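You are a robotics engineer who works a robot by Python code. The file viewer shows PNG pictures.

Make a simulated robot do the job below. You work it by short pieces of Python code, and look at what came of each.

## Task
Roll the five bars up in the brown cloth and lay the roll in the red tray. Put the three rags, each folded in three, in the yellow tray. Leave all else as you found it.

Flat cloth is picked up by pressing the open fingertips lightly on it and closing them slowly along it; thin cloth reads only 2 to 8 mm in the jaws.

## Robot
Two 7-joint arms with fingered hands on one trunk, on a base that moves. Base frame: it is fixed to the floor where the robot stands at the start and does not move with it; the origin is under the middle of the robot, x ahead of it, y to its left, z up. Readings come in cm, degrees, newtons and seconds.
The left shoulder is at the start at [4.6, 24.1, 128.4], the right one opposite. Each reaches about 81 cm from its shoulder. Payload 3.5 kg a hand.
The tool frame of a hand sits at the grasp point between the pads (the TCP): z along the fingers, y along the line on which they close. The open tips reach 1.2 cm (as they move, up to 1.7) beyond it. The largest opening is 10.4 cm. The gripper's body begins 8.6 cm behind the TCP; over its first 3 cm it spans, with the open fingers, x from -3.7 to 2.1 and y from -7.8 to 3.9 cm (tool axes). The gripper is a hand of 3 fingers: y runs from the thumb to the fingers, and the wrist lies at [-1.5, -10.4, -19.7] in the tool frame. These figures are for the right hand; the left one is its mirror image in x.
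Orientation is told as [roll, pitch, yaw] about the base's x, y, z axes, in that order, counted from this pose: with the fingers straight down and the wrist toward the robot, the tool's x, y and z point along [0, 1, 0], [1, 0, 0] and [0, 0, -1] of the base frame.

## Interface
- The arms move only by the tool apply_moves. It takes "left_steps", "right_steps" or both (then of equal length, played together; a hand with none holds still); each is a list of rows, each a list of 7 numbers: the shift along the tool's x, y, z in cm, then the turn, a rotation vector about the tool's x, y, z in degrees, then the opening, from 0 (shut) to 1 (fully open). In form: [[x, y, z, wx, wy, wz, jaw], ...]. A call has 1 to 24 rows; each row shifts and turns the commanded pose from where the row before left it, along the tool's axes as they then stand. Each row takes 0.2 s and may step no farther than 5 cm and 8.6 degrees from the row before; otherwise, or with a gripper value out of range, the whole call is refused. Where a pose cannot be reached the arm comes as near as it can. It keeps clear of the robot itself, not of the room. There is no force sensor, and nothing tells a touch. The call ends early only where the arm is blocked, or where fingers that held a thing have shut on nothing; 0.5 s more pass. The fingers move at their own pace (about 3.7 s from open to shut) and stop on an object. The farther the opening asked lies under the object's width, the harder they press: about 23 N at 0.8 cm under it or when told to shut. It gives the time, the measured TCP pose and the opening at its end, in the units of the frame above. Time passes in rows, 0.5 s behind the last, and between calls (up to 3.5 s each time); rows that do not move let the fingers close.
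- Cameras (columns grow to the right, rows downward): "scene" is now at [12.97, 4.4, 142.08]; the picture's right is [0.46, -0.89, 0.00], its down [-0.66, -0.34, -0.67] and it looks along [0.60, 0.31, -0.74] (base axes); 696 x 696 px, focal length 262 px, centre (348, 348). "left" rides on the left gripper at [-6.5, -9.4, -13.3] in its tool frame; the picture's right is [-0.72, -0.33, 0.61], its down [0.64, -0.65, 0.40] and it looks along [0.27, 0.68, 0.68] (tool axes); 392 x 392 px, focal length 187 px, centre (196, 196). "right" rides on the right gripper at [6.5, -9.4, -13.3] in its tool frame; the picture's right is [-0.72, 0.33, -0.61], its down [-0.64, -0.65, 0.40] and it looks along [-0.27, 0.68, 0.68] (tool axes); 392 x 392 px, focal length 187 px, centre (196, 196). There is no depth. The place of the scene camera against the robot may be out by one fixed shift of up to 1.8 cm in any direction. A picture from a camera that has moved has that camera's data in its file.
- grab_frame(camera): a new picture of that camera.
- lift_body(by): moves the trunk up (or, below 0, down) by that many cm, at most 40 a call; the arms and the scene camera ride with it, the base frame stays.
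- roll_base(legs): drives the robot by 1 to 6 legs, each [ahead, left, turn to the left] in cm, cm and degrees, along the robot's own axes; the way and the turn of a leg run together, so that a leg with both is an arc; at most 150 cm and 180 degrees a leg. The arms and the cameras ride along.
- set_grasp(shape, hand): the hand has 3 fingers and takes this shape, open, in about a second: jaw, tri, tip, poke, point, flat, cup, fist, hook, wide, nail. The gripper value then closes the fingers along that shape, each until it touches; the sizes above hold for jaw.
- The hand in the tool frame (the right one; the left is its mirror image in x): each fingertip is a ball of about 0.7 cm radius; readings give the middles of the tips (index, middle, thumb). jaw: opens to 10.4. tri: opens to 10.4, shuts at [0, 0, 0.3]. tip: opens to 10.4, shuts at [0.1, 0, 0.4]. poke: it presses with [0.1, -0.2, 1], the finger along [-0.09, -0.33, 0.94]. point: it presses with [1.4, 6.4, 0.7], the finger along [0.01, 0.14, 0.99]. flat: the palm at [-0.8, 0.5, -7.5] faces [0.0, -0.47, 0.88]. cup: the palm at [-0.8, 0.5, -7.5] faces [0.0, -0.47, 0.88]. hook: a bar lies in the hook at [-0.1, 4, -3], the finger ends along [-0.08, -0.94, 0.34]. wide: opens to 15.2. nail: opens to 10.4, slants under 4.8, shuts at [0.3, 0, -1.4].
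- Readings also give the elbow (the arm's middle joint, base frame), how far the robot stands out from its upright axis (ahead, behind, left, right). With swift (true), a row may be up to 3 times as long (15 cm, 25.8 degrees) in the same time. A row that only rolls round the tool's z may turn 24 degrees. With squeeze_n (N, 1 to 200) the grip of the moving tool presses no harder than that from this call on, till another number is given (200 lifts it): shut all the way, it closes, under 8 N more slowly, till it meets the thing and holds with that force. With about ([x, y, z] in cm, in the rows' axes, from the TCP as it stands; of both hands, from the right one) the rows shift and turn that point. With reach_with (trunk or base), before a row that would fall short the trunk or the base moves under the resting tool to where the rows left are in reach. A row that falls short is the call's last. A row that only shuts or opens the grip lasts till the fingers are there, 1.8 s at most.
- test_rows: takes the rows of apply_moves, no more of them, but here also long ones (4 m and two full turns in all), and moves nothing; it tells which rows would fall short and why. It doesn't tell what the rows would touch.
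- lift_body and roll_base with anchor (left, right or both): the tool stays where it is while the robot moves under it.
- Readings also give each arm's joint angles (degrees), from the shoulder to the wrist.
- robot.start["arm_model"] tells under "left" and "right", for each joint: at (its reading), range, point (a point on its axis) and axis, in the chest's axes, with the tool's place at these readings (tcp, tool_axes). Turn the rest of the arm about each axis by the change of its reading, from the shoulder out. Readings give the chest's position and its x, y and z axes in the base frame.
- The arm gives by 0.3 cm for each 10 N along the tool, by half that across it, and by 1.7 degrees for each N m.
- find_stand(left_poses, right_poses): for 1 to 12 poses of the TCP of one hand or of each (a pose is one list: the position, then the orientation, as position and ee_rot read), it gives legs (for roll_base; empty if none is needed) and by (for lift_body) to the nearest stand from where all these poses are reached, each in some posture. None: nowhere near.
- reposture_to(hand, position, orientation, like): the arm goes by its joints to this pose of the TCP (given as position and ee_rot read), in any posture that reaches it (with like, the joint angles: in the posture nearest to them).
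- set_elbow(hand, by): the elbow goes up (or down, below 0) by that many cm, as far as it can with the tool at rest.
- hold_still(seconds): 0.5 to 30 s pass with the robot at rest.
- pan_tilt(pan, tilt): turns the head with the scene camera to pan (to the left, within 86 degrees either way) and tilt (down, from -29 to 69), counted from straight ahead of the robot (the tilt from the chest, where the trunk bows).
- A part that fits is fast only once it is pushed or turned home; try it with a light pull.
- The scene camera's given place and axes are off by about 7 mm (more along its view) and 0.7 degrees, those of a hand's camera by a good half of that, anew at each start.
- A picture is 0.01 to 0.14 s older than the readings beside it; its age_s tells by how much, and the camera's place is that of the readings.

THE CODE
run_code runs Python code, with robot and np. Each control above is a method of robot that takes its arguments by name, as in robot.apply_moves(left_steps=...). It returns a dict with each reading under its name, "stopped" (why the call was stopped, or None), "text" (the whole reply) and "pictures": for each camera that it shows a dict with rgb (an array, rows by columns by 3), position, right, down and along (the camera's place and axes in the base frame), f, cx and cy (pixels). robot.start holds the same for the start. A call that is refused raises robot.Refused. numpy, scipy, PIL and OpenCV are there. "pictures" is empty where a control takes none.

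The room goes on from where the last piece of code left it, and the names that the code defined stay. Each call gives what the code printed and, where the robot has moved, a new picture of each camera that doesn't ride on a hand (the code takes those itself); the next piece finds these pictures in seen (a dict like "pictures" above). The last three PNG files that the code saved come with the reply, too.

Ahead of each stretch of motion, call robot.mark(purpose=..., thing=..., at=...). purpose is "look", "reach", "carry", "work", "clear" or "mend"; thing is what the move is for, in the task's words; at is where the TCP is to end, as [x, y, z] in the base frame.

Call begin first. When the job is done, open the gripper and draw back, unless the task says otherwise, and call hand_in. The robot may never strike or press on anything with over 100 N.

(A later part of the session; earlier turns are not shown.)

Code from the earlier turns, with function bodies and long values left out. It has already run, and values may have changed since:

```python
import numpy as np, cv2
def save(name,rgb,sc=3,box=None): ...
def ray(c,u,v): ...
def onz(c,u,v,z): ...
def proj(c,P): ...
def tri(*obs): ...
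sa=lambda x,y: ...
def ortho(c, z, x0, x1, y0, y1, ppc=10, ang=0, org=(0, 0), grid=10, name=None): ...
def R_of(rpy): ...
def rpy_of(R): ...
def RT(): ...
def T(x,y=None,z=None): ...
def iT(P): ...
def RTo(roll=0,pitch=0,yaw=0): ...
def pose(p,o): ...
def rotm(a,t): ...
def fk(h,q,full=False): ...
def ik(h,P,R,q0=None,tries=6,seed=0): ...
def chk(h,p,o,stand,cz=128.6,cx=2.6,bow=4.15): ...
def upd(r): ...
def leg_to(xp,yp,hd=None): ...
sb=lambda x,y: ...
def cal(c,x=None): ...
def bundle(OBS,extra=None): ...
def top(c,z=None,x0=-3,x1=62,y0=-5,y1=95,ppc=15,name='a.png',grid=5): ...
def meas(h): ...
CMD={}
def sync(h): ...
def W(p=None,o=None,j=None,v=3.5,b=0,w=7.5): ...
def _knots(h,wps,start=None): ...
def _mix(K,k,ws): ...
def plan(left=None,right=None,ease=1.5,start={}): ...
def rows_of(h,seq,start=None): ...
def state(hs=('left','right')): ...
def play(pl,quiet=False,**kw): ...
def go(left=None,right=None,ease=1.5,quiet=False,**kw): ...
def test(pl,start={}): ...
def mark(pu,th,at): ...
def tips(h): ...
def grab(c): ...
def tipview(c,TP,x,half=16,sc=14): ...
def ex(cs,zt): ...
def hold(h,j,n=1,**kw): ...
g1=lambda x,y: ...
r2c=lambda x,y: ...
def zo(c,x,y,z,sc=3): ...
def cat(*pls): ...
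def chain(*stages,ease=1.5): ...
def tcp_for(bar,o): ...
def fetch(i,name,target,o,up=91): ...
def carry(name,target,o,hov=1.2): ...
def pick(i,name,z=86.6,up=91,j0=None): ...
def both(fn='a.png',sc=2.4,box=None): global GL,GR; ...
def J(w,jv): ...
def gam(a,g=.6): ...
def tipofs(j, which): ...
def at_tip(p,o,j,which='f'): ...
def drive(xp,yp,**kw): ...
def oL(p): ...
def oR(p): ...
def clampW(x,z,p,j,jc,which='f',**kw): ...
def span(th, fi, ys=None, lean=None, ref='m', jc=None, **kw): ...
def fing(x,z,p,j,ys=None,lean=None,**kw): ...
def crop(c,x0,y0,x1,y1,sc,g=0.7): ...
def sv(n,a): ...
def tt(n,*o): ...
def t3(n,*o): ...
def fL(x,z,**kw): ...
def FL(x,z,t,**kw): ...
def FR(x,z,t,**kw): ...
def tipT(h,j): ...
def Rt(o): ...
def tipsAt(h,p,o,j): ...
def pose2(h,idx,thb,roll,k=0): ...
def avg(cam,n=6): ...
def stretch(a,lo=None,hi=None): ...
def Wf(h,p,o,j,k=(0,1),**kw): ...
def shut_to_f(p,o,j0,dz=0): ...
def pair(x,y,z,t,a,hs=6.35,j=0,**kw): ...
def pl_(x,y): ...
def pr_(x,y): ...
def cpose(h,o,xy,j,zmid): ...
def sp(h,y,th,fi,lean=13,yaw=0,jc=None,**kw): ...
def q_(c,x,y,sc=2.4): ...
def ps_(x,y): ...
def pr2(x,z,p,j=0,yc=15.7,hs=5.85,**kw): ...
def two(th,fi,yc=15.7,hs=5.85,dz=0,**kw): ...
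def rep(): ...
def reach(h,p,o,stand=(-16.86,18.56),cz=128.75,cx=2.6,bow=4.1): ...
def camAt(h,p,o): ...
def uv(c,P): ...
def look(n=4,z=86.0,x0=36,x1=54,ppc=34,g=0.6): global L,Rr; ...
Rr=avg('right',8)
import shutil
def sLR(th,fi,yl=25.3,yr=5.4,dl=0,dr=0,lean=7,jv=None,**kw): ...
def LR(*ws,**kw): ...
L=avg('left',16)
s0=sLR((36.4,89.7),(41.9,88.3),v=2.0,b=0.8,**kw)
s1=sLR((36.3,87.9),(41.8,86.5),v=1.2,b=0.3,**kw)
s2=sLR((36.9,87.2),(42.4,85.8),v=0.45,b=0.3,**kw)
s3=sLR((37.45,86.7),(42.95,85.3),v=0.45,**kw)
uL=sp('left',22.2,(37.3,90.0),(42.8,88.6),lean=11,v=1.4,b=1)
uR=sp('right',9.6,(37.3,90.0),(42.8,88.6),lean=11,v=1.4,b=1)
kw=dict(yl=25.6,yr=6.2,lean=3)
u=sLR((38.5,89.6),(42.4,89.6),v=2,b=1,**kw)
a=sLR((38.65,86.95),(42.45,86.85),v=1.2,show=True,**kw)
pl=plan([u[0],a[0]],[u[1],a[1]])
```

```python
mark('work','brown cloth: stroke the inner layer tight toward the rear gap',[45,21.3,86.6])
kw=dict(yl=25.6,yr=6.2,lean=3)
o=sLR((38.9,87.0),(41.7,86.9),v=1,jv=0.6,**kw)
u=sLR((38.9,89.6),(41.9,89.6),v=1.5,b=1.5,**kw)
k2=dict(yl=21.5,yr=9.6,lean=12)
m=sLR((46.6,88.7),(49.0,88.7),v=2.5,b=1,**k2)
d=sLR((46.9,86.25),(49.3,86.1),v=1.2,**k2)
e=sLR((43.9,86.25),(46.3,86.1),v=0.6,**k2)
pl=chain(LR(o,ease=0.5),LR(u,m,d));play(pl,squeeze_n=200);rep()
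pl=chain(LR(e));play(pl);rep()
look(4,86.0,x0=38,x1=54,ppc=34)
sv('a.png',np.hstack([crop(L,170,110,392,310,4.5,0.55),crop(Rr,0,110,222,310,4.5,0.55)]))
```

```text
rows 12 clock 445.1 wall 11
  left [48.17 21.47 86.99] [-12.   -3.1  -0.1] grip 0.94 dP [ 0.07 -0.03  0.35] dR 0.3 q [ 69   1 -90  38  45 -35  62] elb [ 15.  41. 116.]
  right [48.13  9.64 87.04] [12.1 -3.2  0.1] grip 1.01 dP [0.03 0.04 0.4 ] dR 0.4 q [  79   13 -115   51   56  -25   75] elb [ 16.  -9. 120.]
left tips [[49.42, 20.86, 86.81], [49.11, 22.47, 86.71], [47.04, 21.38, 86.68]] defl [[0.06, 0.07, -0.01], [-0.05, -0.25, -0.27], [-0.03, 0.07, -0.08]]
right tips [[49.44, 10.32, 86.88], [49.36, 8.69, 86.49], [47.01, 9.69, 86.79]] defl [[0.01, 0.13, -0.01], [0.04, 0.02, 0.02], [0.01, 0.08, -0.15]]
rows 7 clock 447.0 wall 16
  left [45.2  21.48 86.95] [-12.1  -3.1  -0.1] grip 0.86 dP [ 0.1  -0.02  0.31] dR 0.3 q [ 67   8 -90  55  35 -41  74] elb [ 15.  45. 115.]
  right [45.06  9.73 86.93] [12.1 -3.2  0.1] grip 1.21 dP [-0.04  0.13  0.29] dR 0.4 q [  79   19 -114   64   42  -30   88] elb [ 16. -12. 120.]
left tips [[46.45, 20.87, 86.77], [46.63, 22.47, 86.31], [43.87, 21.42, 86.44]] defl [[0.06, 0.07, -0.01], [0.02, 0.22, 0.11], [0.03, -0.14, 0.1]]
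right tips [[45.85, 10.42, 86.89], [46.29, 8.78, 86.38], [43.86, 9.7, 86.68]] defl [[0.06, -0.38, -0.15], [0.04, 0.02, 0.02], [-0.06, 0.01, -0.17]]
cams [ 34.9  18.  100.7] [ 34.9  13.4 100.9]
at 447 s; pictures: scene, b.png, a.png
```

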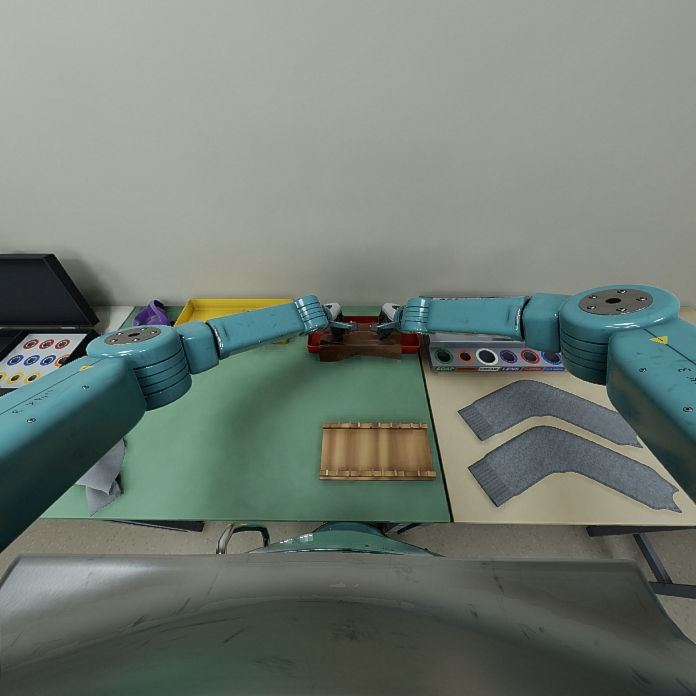

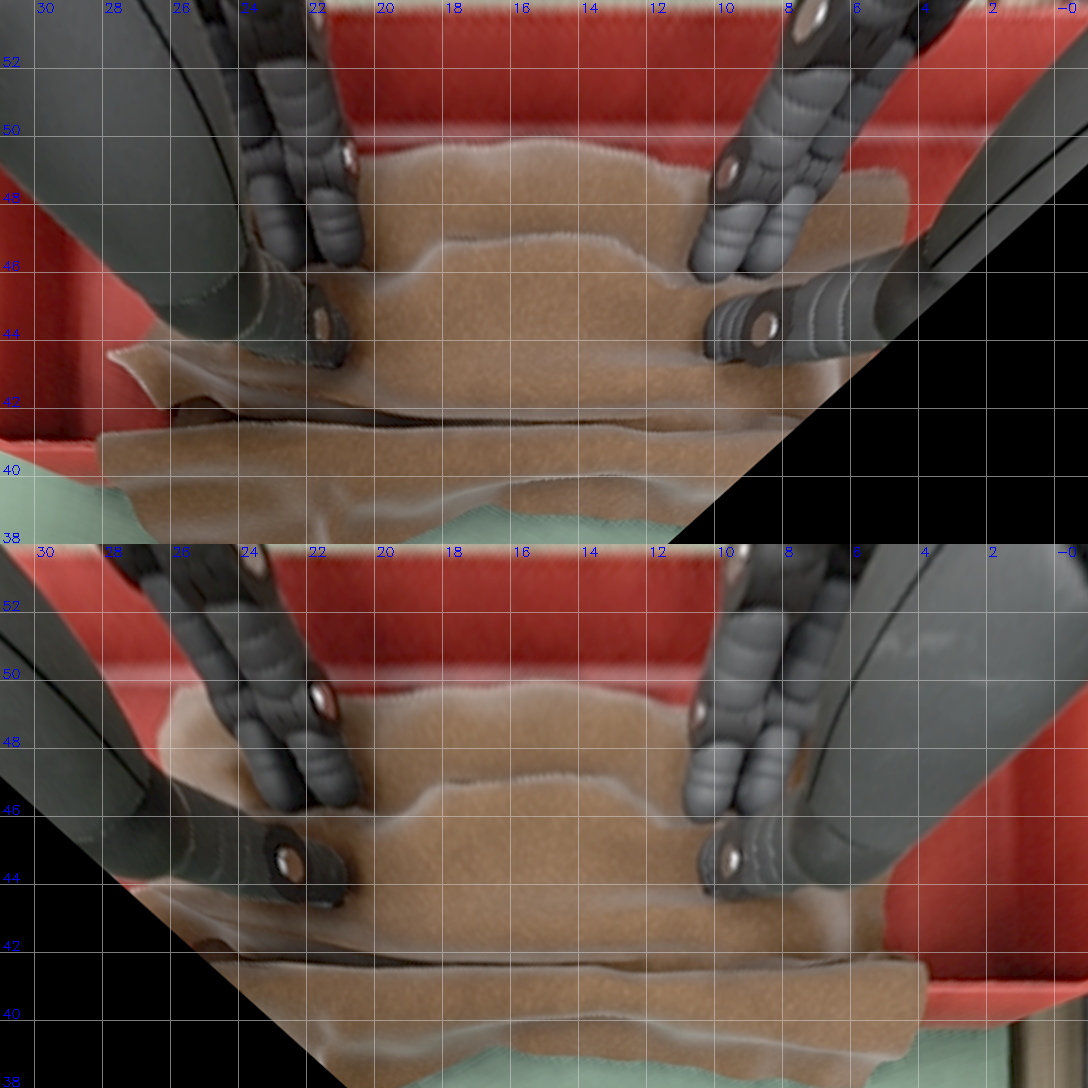

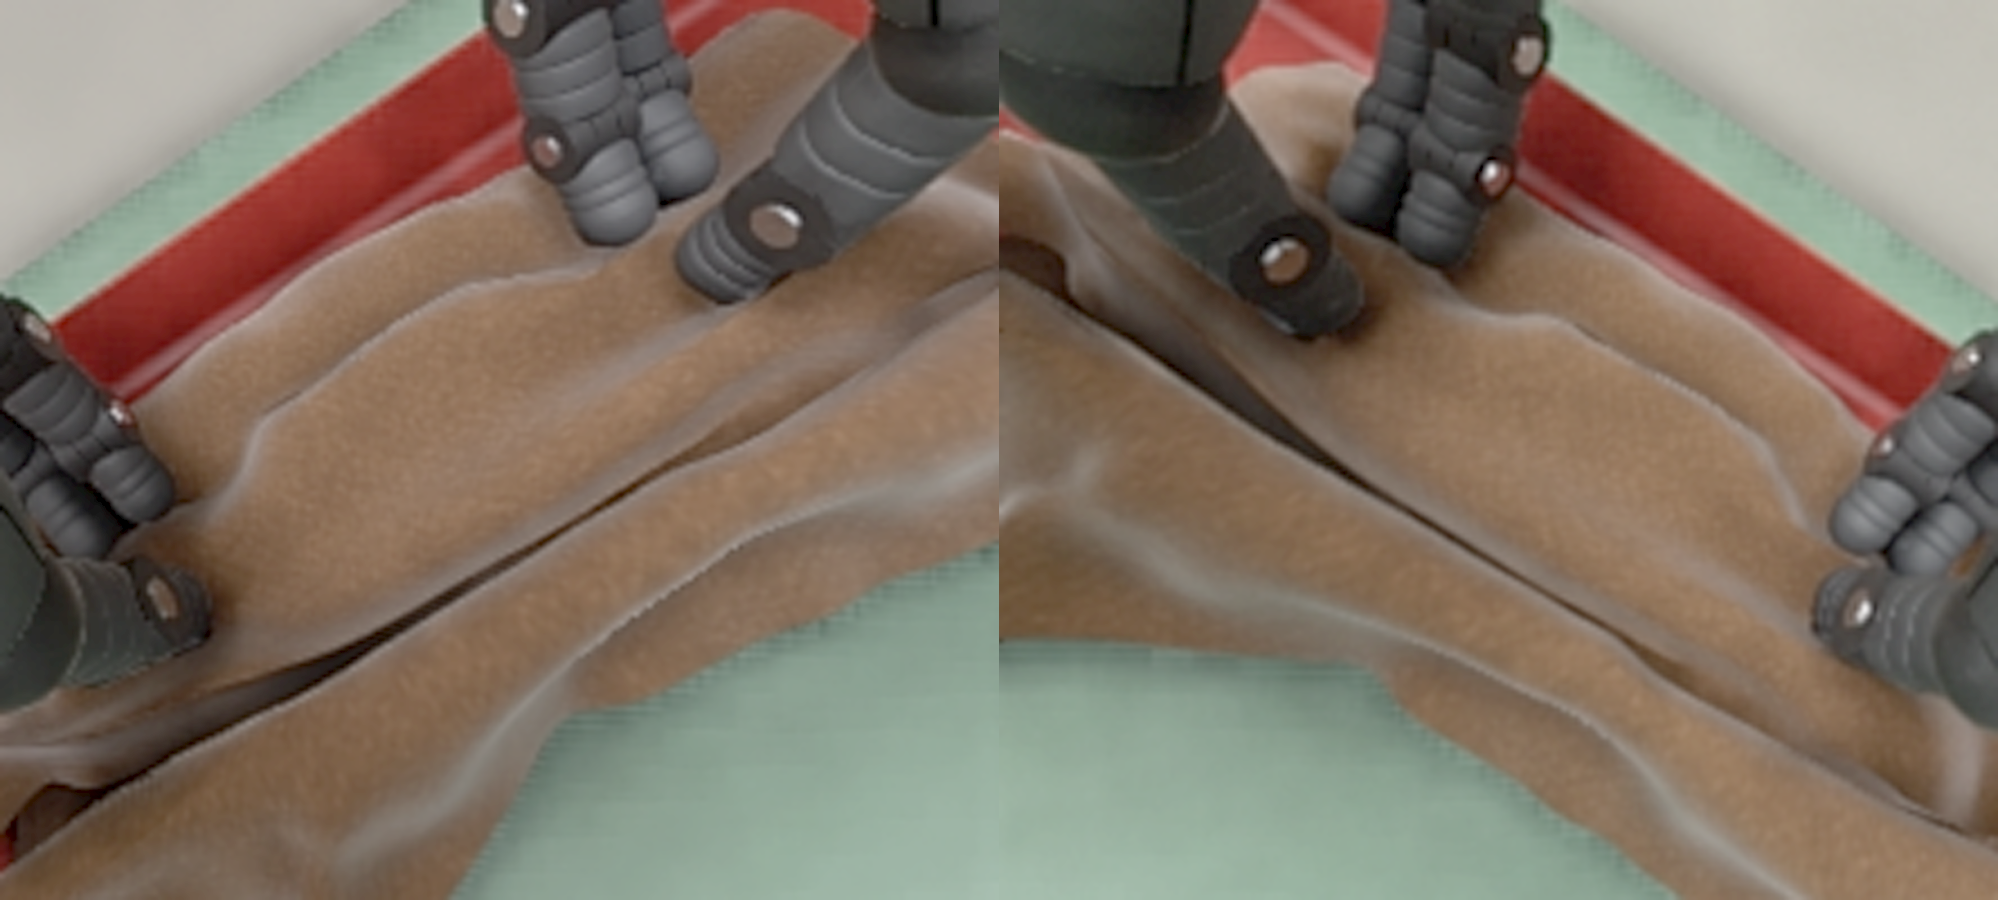

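```python
mark('reach','brown cloth: the tail where it lies over the rim',[40.2,25.6,87.4])
k2=dict(yl=21.8,yr=9.4,lean=11)
u0=sLR((43.8,88.6),(46.2,88.5),v=1.3,b=1,**k2)
kw=dict(yl=25.6,yr=6.0,lean=3)
u=sLR((38.7,89.4),(41.5,89.4),v=2,b=0.8,**kw)
a=sLR((38.7,87.0),(41.45,87.1),v=1.2,show=True,**kw)
pl=chain(LR(u0,u,a));play(pl)
r=hold(['left','right'],0.0,1,squeeze_n=4);rep()
P={h:CMD[h][0].copy() for h in('left','right')};O={h:rpy_of(CMD[h][1]) for h in P}
try: go([W(P['left']+[0.1,0,1.5],O['left'],0,v=0.4)],[W(P['right']+[0.1,0,1.5],O['right'],0,v=0.4)])
except RuntimeError: pass
rep()
look(3,87.8,x0=34,x1=52,ppc=30)
sv('a.png',np.hstack([crop(L,130,130,330,330,4.5),crop(Rr,62,130,262,330,4.5)]))
```

```text
left [40.07 87.44 -4.11  1.3 ]
right [40.07 87.44 -4.11  1.3 ]
rows 9 clock 449.6 wall 10
  left [40.08 25.63 87.42] [-3.  -4.1 -0.1] grip 1.29 dP [ 0.    0.03 -0.02] dR 0.1 q [ 68  19 -95  78  25 -57  83] elb [ 14.  51. 116.]
  right [40.02  6.01 87.47] [ 3. -4.  0.] grip 1.25 dP [-0.05  0.01  0.03] dR 0.1 q [  82   27 -116   84   30  -46   96] elb [ 15. -16. 121.]
rows 1 clock 450.9 wall 6
  left [40.29 25.65 87.57] [-3.1 -4.2 -0.1] grip 0.0 dP [0.22 0.05 0.13] dR 0.2 q [ 68  19 -95  78  25 -57  83] elb [ 14.  51. 116.]
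  right [40.2   6.02 87.59] [ 3.  -4.3  0. ] grip 0.0 dP [0.13 0.02 0.15] dR 0.2 q [  82   27 -116   84   30  -46   96] elb [ 15. -16. 122.]
left tips [[40.9, 24.95, 87.13], [40.95, 26.71, 86.94], [39.19, 25.63, 87.15]] defl [[-0.07, -0.12, 0.14], [0.0, -0.09, 0.24], [0.0, -0.38, 0.0]]
right tips [[40.89, 6.67, 87.16], [40.86, 4.88, 87.02], [39.26, 5.89, 87.12]] defl [[0.03, -0.04, 0.13], [-0.07, -0.08, 0.18], [-0.15, -0.22, 0.05]]
rows 6 clock 452.5 wall 8
  left [40.12 25.55 88.9 ] [-3.1 -4.1 -0.1] grip 0.0 dP [-0.05 -0.05 -0.04] dR 0.1 q [ 70  19 -95  80  27 -59  83] elb [ 14.  51. 117.]
  right [40.12  6.07 88.97] [ 3.  -4.1  0. ] grip 0.0 dP [-0.05  0.07  0.03] dR 0.0 q [  83   28 -116   86   31  -48   95] elb [ 15. -16. 122.]
left tips [[40.51, 24.8, 88.47], [40.44, 26.58, 88.39], [39.27, 25.52, 88.42]] defl [[-0.13, -0.34, 0.12], [-0.05, -0.42, 0.1], [-0.01, -0.14, 0.08]]
right tips [[40.65, 6.82, 88.5], [40.56, 4.92, 88.57], [39.5, 6.11, 88.44]] defl [[0.12, -0.21, 0.16], [-0.07, -0.29, -0.01], [0.01, 0.09, 0.15]]
cams [ 29.7  19.9 101.8] [ 29.8  12.  101.9]
at 453 s; pictures: scene, b.png, a.png
```

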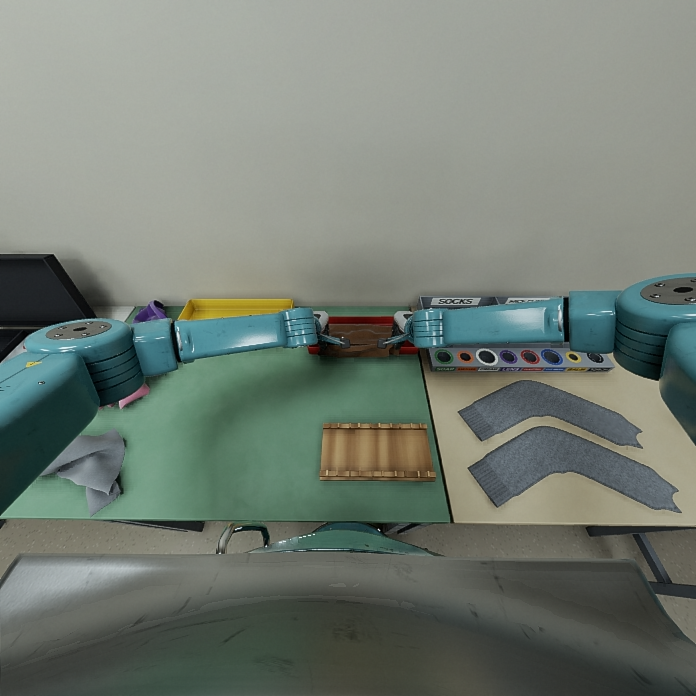

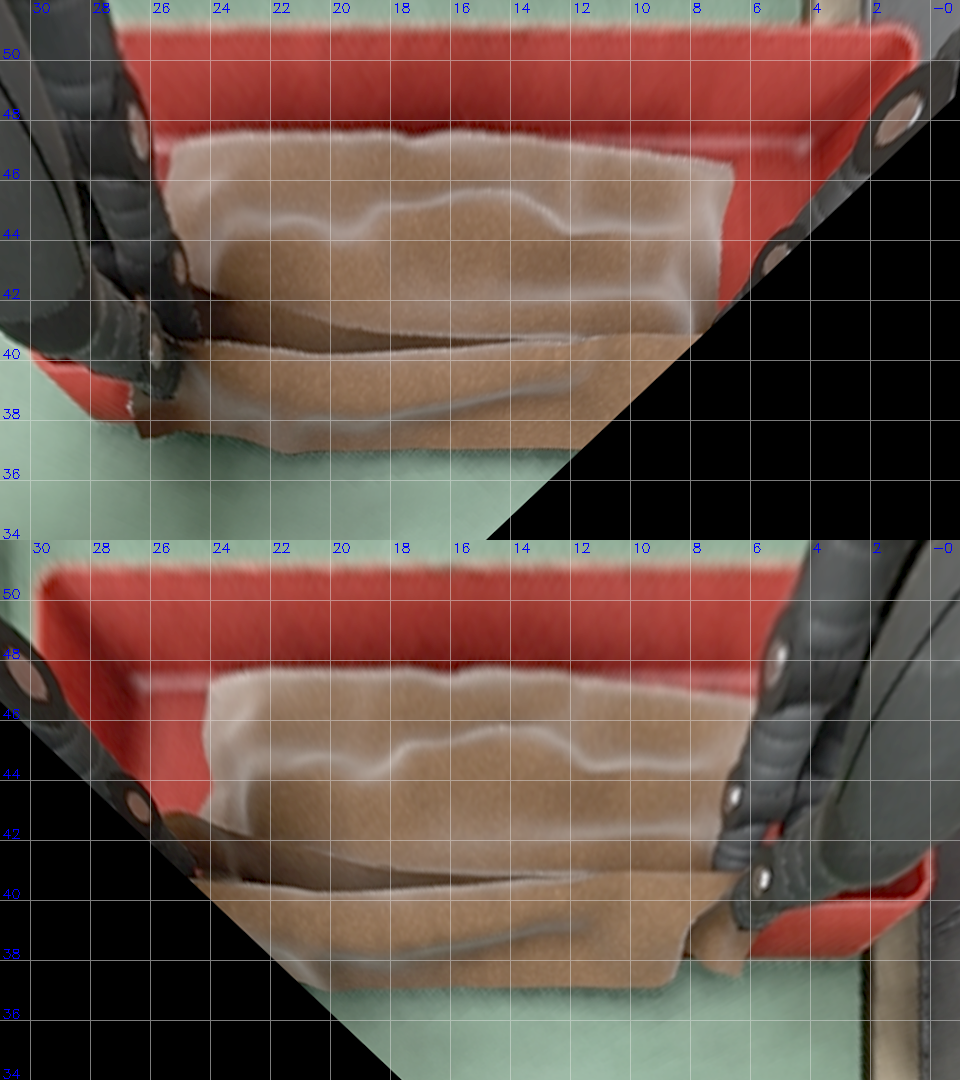

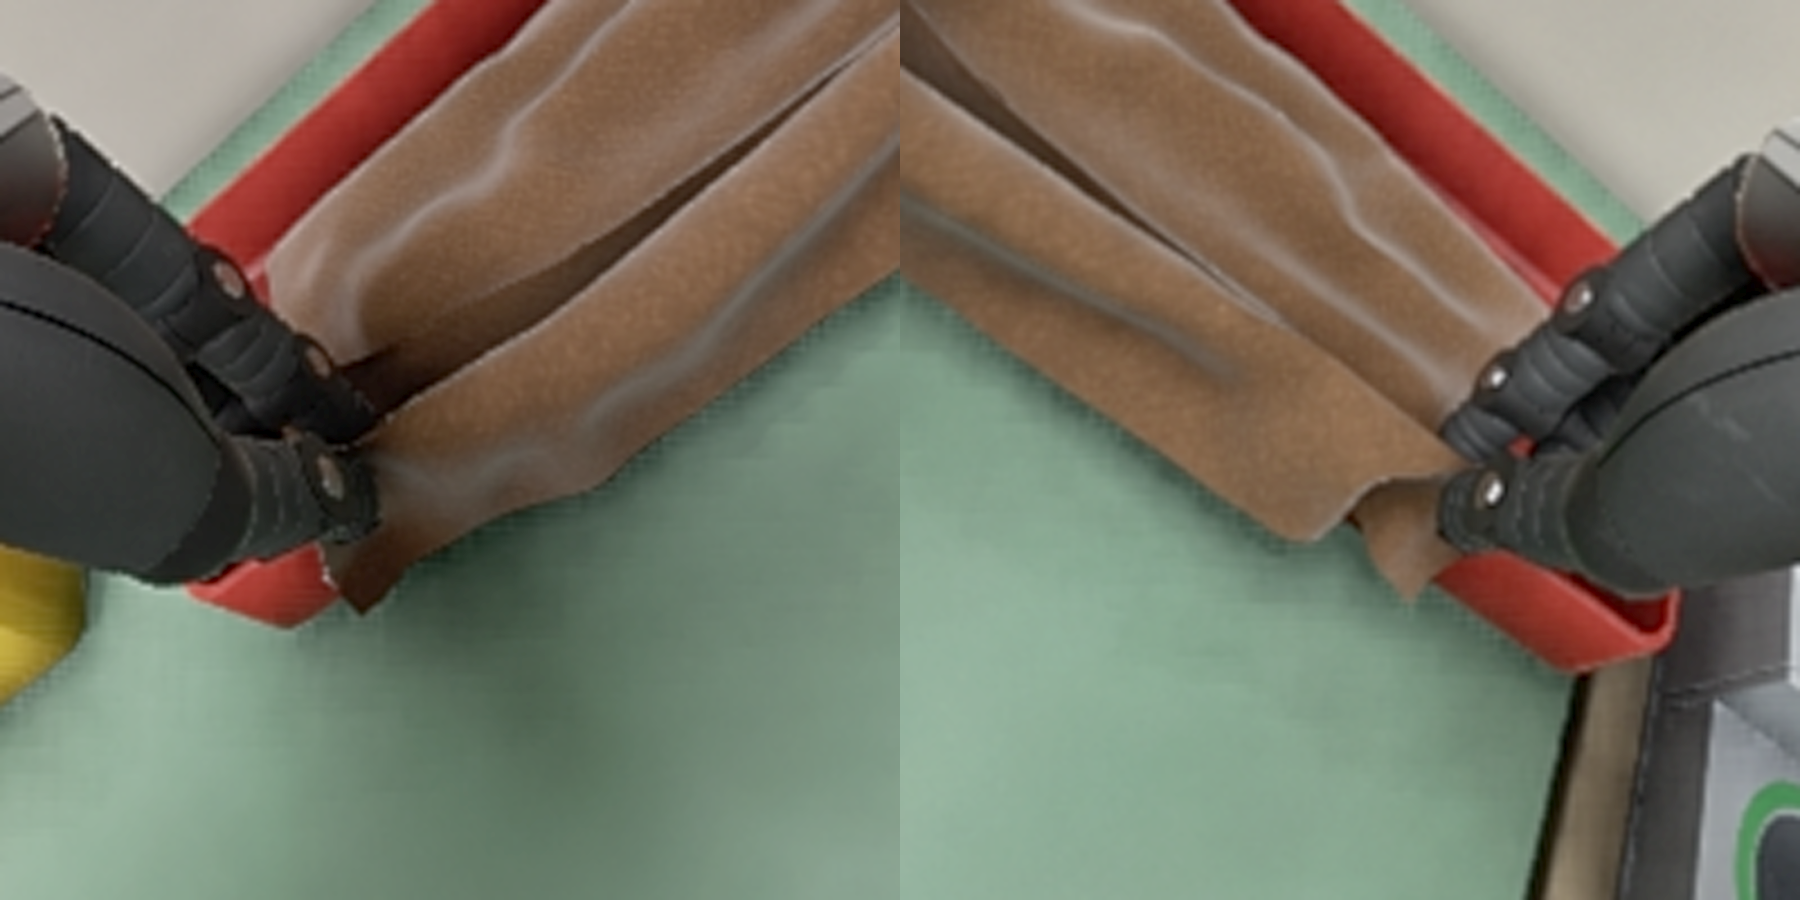

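```python
mark('work','brown cloth: draw the tail in over the roll',[43,25.7,88.4])
try: go([W([41.0,25.7,89.5],[-3,0,0],0,v=0.8,b=0.7),W([42.9,25.7,88.5],[-3,4,0],0,v=0.8)],[W([41.0,5.9,89.5],[3,0,0],0,v=0.8,b=0.7),W([42.9,5.9,88.5],[3,4,0],0,v=0.8)],squeeze_n=6)
except RuntimeError: pass
rep()
look(4,87.5,x0=34,x1=52,ppc=30)
sv('a.png',np.hstack([crop(L,150,130,350,330,4.5),crop(Rr,42,130,242,330,4.5)]))
```

```text
rows 6 clock 454.1 wall 11
  left [42.91 25.71 88.53] [-3.   4.  -0.1] grip 0.0 dP [0.01 0.01 0.03] dR 0.1 q [ 72  13 -93  63  44 -54  67] elb [ 16.  48. 117.]
  right [42.85  5.9  88.55] [3.  3.7 0. ] grip 0.0 dP [-0.05  0.    0.05] dR 0.3 q [  85   22 -116   71   54  -41   76] elb [ 16. -13. 123.]
left tips [[43.27, 25.09, 88.21], [43.15, 26.74, 87.98], [41.97, 25.72, 88.1]] defl [[-0.01, -0.31, -0.05], [-0.05, -0.42, 0.1], [0.03, -0.16, 0.15]]
right tips [[43.27, 6.52, 88.21], [43.25, 4.79, 88.09], [42.16, 5.94, 88.1]] defl [[0.0, -0.26, -0.04], [-0.03, -0.28, 0.0], [0.01, 0.09, 0.15]]
cams [ 34.4  20.  102.7] [ 34.3  11.8 102.8]
at 454 s; pictures: scene, b.png, a.png
```

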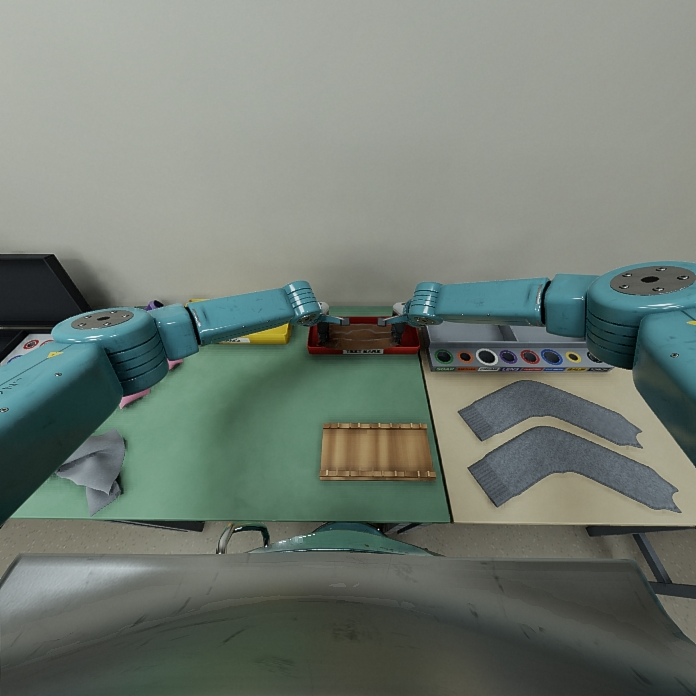

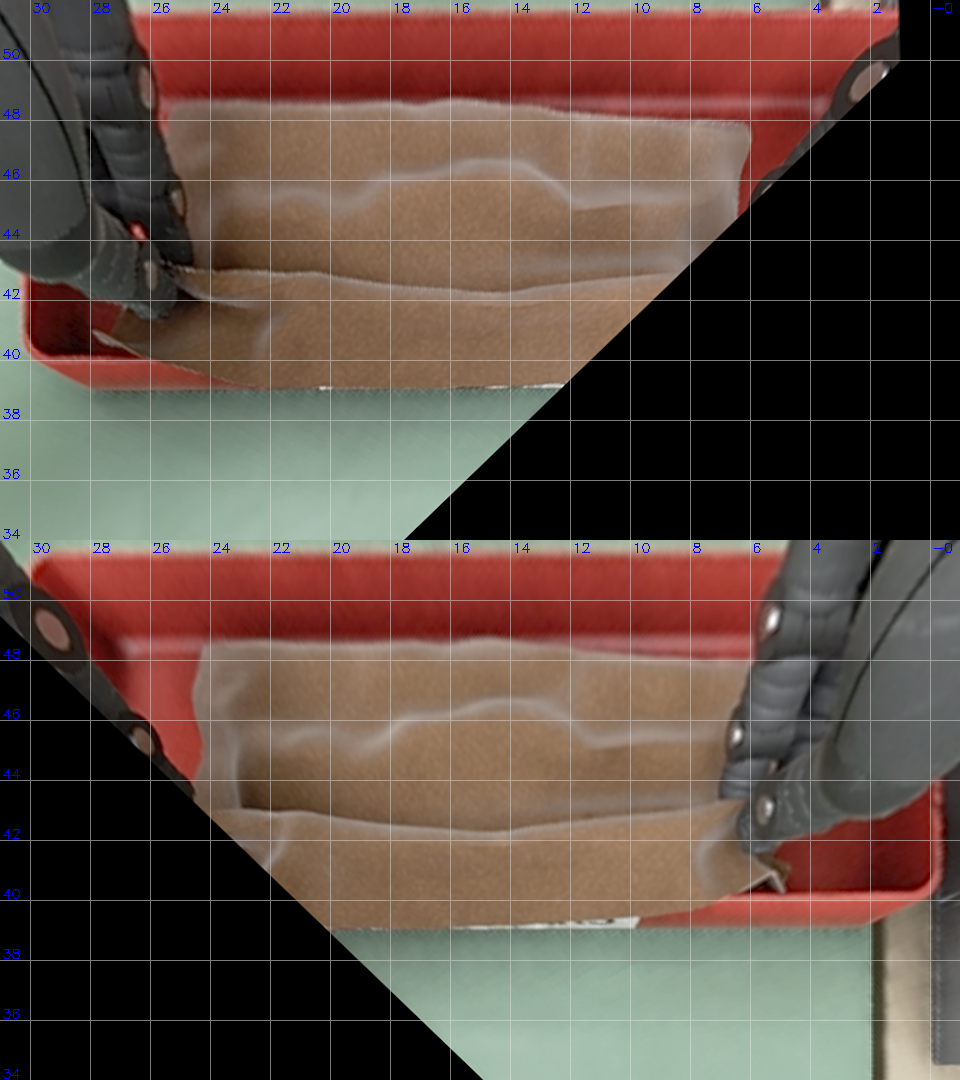

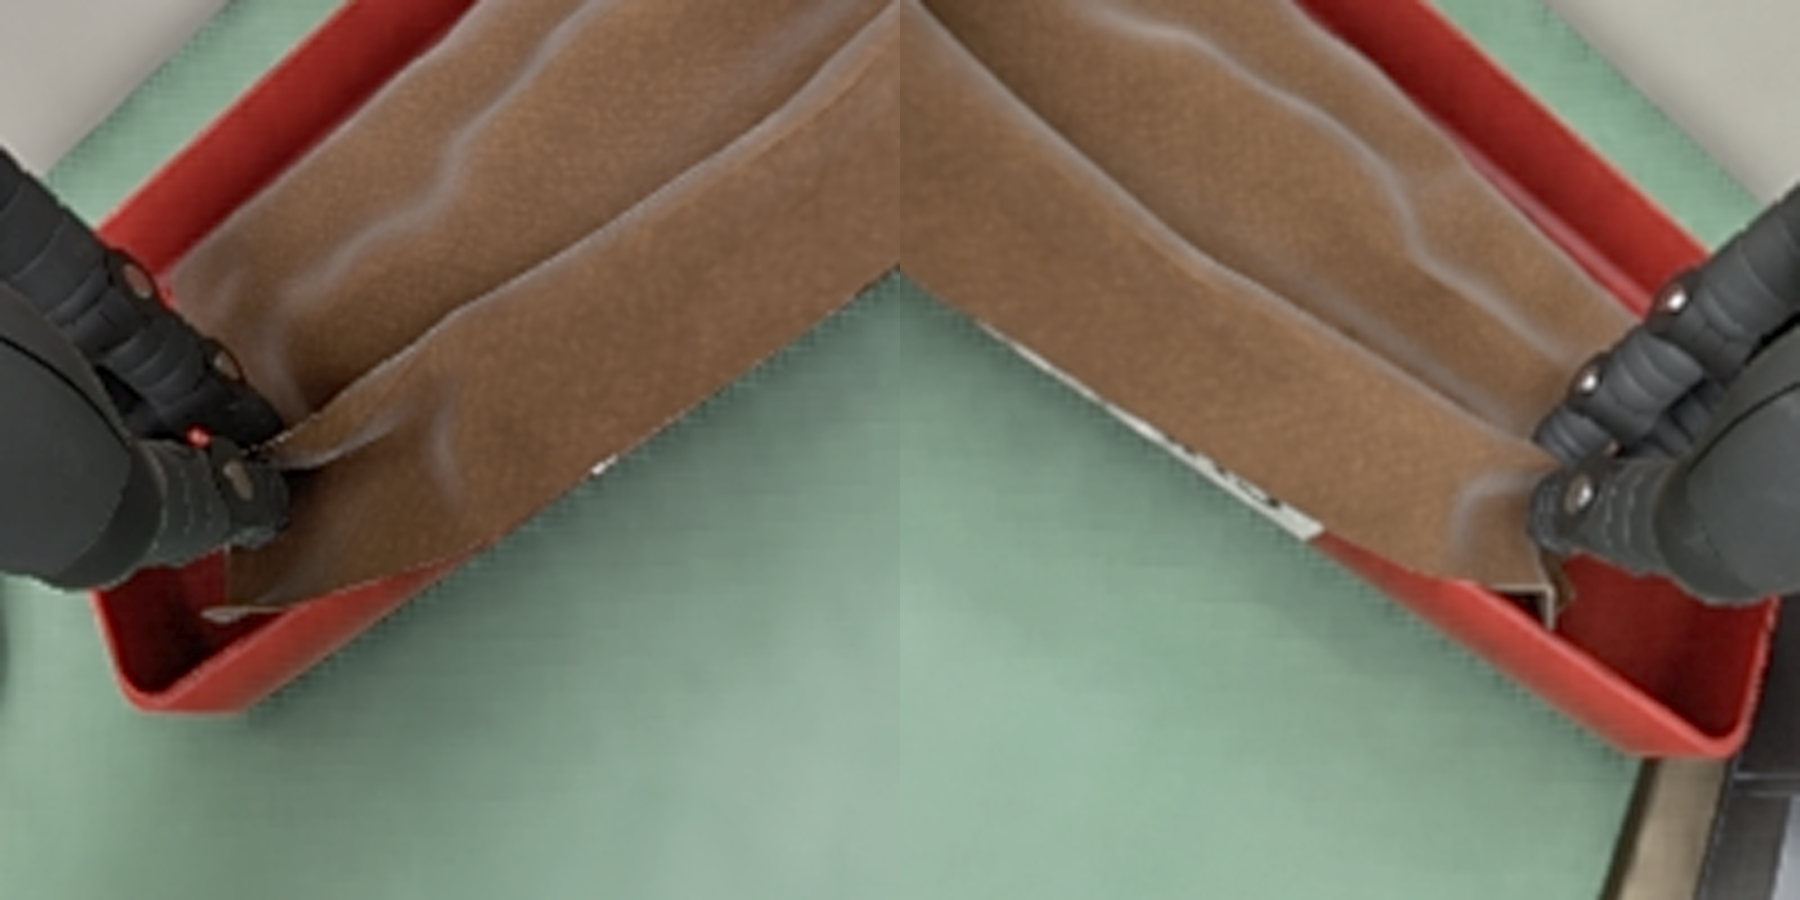

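```python
pl=chain(dict(left=[W([42.7,25.9,89.2],[-3,-2,0],0,v=0.8,b=0.4),W([42.0,25.9,89.1],[-3,-4,0],0,v=0.8,b=0.4),W([42.0,25.9,88.2],[-3,-4,0],0,v=0.8)],
             right=[W([42.7,5.7,89.2],[3,-2,0],0,v=0.8,b=0.4),W([42.0,5.7,89.1],[3,-4,0],0,v=0.8,b=0.4),W([42.0,5.7,88.2],[3,-4,0],0,v=0.8)],ease=1),
 dict(left=[J(W([42.6,25.9,88.3],[-3,-4,0],1.3,v=1),0.6)],right=[J(W([42.6,5.7,88.3],[3,-4,0],1.3,v=1),0.6)],ease=0.5),
 dict(left=[W([42.7,26.0,90.6],[-3,-4,0],1.6,v=1.3,b=1),W([39.6,24.3,90.8],[-5,-12,0],2.6,v=1.6)],right=[W([42.7,5.6,90.6],[3,-4,0],1.6,v=1.3,b=1),W([39.6,7.2,90.8],[5,-12,0],2.6,v=1.6)]))
play(pl);rep()
look(4,87.5,x0=34,x1=52,ppc=30)
sv('a.png',np.hstack([crop(L,150,130,350,330,4.5),crop(Rr,42,130,242,330,4.5)]))
```

```text
rows 13 clock 460.8 wall 50
  left [39.57 24.3  90.89] [ -5.3 -12.2  -0. ] grip 2.46 dP [-0.03  0.    0.09] dR 0.4 q [ 68  21 -95  88  14 -62  92] elb [ 14.  52. 116.]
  right [39.52  7.23 90.91] [  5.1 -12.2  -0.2] grip 2.42 dP [-0.08  0.03  0.11] dR 0.3 q [  82   30 -114   94   17  -53  106] elb [ 14. -18. 122.]
left tips [[41.59, 23.68, 90.95], [41.7, 25.35, 90.79], [37.57, 24.3, 90.14]] defl [[0.01, -0.01, 0.05], [-0.01, 0.06, 0.07], [0.03, -0.06, -0.03]]
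right tips [[41.55, 7.9, 90.98], [41.58, 6.2, 90.82], [37.53, 7.22, 90.21]] defl [[0.05, 0.0, 0.04], [0.04, 0.0, 0.05], [-0.04, -0.04, -0.08]]
cams [ 27.4  19.1 102.4] [ 27.4  12.7 102.5]
at 461 s; pictures: scene, b.png, a.png
```

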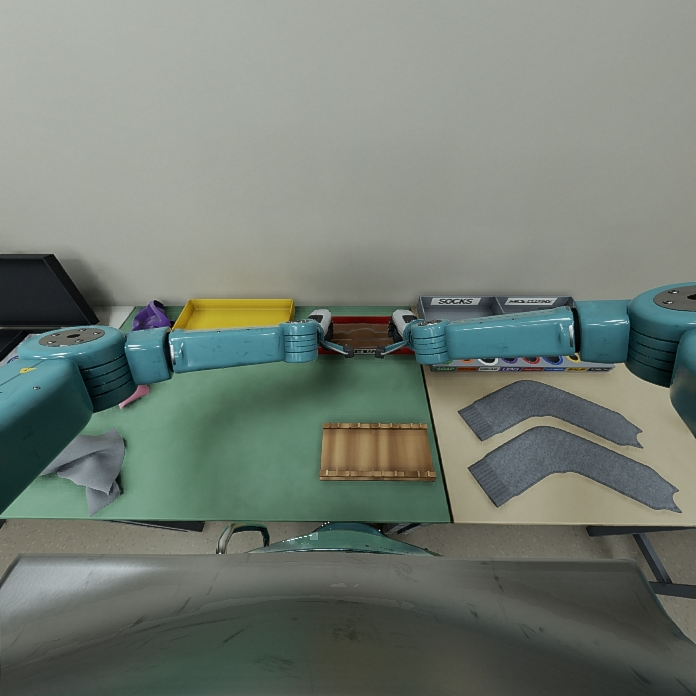

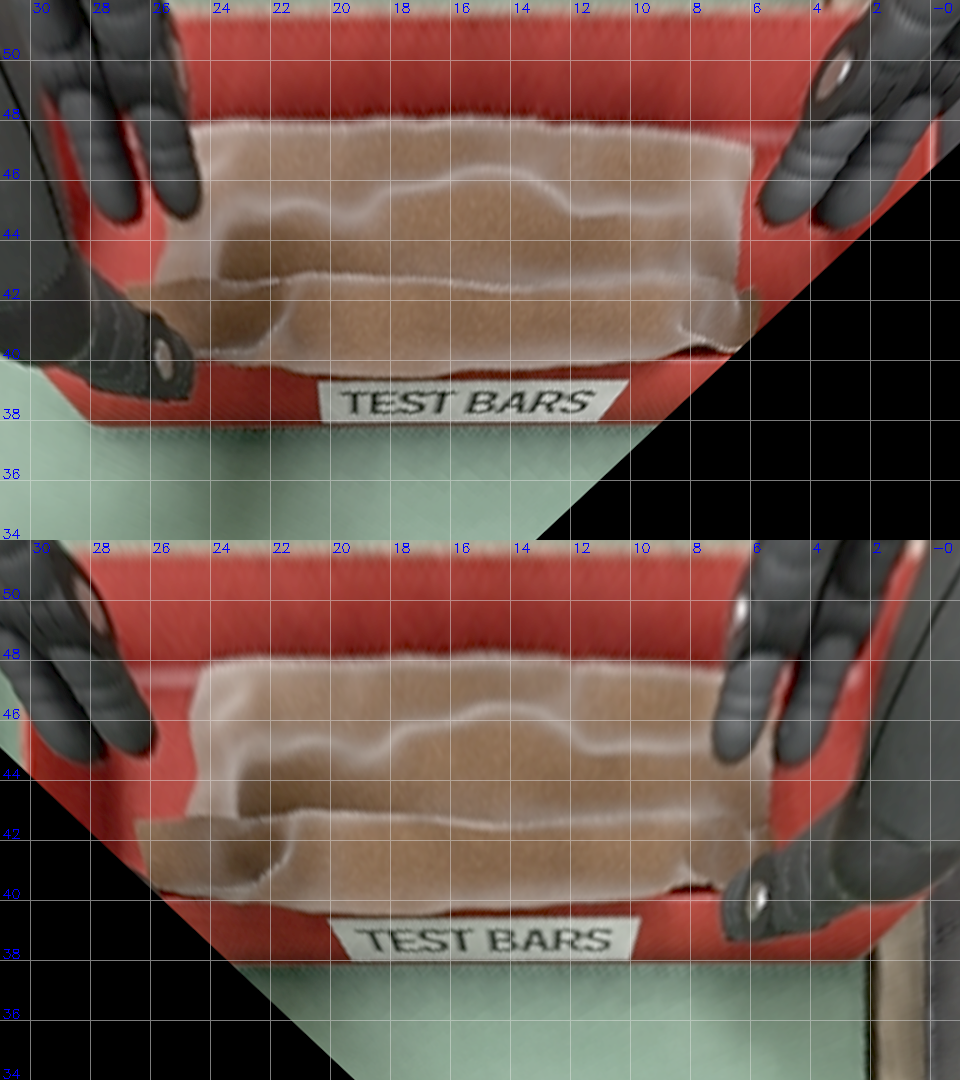

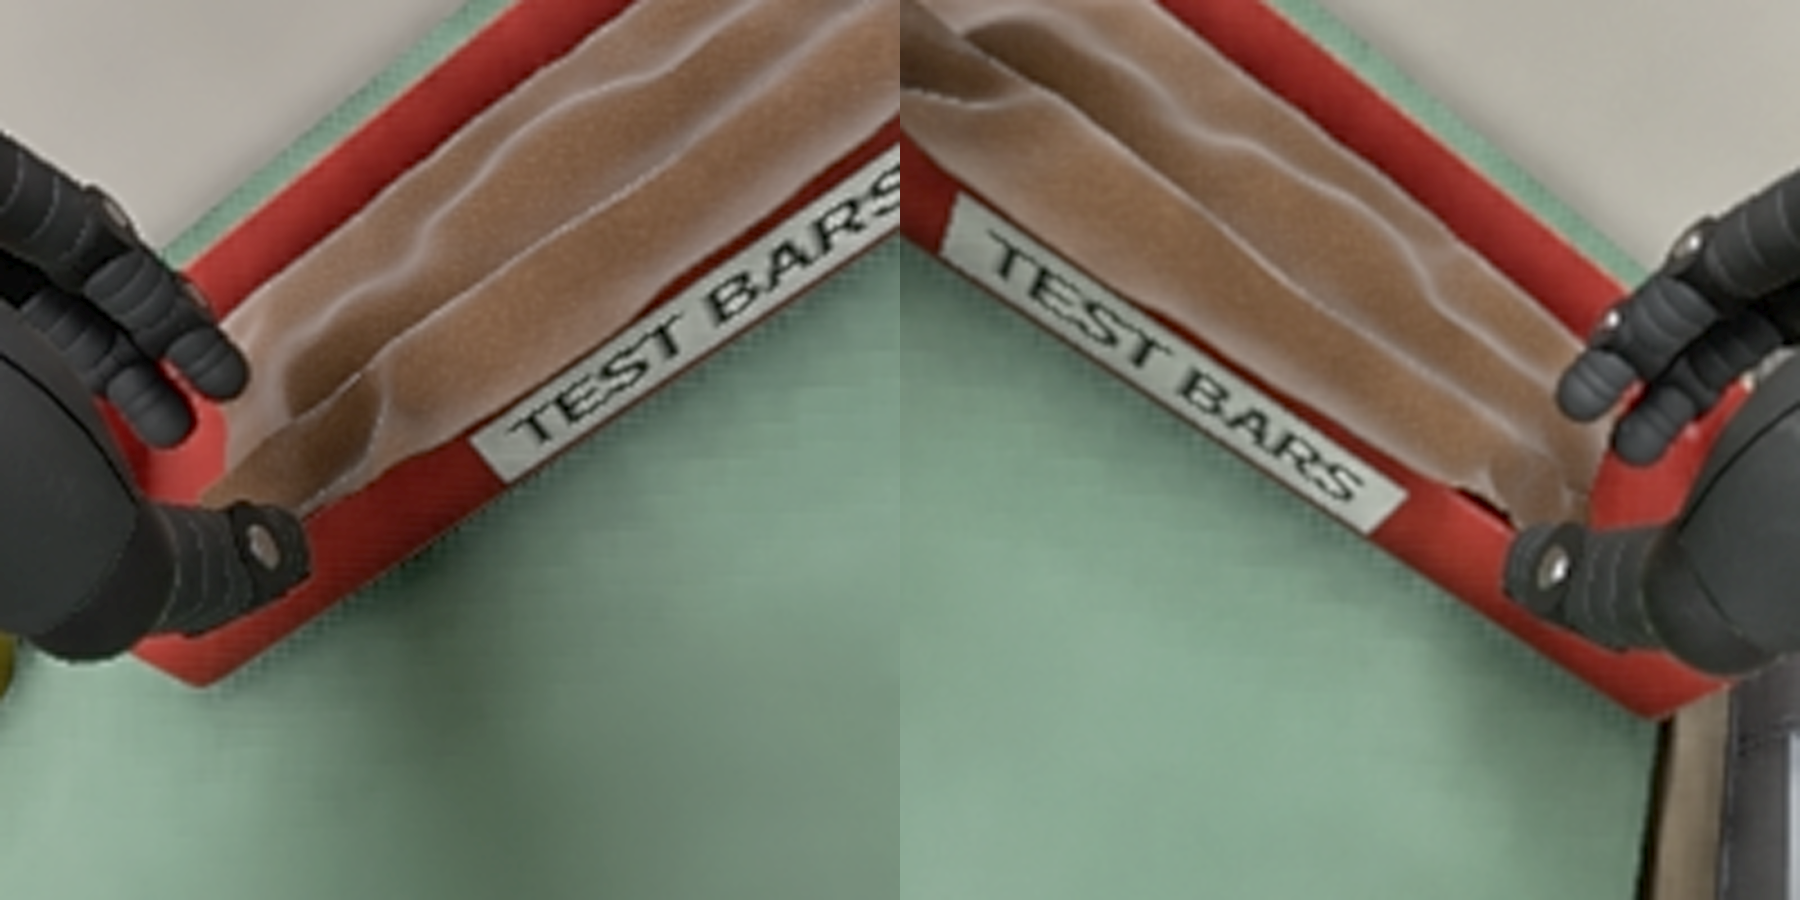

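```python
mark('reach','brown cloth: the end edge of the tail',[40.1,22.8,87.5])
kw=dict(yl=22.8,yr=9.9,lean=10)
u=sLR((38.1,89.3),(41.7,89.4),v=1.6,b=0.8,**kw)
a=sLR((38.3,87.2),(41.65,87.1),v=1.1,show=True,**kw)
c=sLR((39.15,87.15),(41.05,87.0),v=0.6,jv=0.4,**kw)
pl=chain(LR(u,a),LR(c,ease=0.5));play(pl,squeeze_n=200)
r=hold(['left','right'],0.0,1,squeeze_n=5);rep()
P={h:CMD[h][0].copy() for h in('left','right')};O={h:rpy_of(CMD[h][1]) for h in P}
try: go([W(P['left']+[0.15,0,1.5],O['left'],0,v=0.4,b=0.3),W(P['left']+[0.8,0,2.8],O['left'],0,v=0.8)],[W(P['right']+[0.15,0,1.5],O['right'],0,v=0.4,b=0.3),W(P['right']+[0.8,0,2.8],O['right'],0,v=0.8)])
except RuntimeError: pass
rep()
look(3,88.5,x0=34,x1=52,ppc=30)
sv('a.png',np.hstack([crop(L,150,130,350,330,4.5),crop(Rr,42,130,242,330,4.5)]))
```

```text
left [39.98 87.6  -2.23  1.89]
right [39.98 87.6  -2.23  1.89]
rows 11 clock 465.2 wall 22
  left [40.01 22.79 87.6 ] [-10.   -2.4   0.1] grip 0.59 dP [-0.1  -0.01  0.07] dR 0.1 q [ 68  17 -94  76  29 -52  85] elb [ 14.  50. 115.]
  right [39.98  9.94 87.62] [10.1 -2.4  0.1] grip 0.66 dP [-0.13  0.04  0.09] dR 0.1 q [  82   24 -116   82   32  -41   99] elb [ 15. -15. 121.]
rows 1 clock 465.9 wall 5
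  left [40.03 22.81 87.6 ] [-10.   -2.4   0.1] grip 0.51 dP [-0.07  0.01  0.07] dR 0.1 q [ 68  17 -94  76  29 -52  85] elb [ 14.  50. 115.]
  right [40.    9.95 87.65] [10.1 -2.4  0.1] grip 0.47 dP [-0.11  0.05  0.12] dR 0.1 q [  82   24 -116   82   32  -41   99] elb [ 15. -15. 121.]
left tips [[40.92, 22.09, 87.35], [40.83, 23.82, 87.14], [39.29, 22.76, 87.39]] defl [[-0.06, 0.17, 0.03], [-0.02, 0.08, -0.07], [-0.01, 0.0, -0.16]]
right tips [[40.88, 10.57, 87.44], [40.87, 9.02, 87.27], [39.34, 10.06, 87.49]] defl [[-0.03, 0.17, -0.03], [0.11, 0.15, -0.13], [0.09, 0.09, -0.19]]
rows 8 clock 467.8 wall 14
  left [40.82 22.75 90.36] [-9.9 -2.4  0.1] grip 0.31 dP [-0.08 -0.05  0.03] dR 0.1 q [ 71  18 -93  78  32 -54  83] elb [ 15.  50. 117.]
  right [40.8   9.96 90.41] [10.1 -2.4  0.1] grip 0.31 dP [-0.11  0.06  0.08] dR 0.1 q [  85   25 -115   84   37  -42   96] elb [ 16. -15. 123.]
left tips [[41.6, 22.13, 90.15], [41.5, 23.73, 89.93], [40.17, 22.69, 90.2]] defl [[0.03, 0.07, -0.03], [-0.06, -0.04, -0.1], [-0.03, 0.09, -0.2]]
right tips [[41.56, 10.57, 90.22], [41.52, 8.89, 89.94], [40.33, 9.98, 90.14]] defl [[-0.04, 0.06, -0.05], [-0.04, 0.0, -0.08], [-0.02, 0.27, -0.09]]
cams [ 30.8  18.7 104.2] [ 30.8  14.1 104.3]
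at 468 s; pictures: scene, b.png, a.png
```

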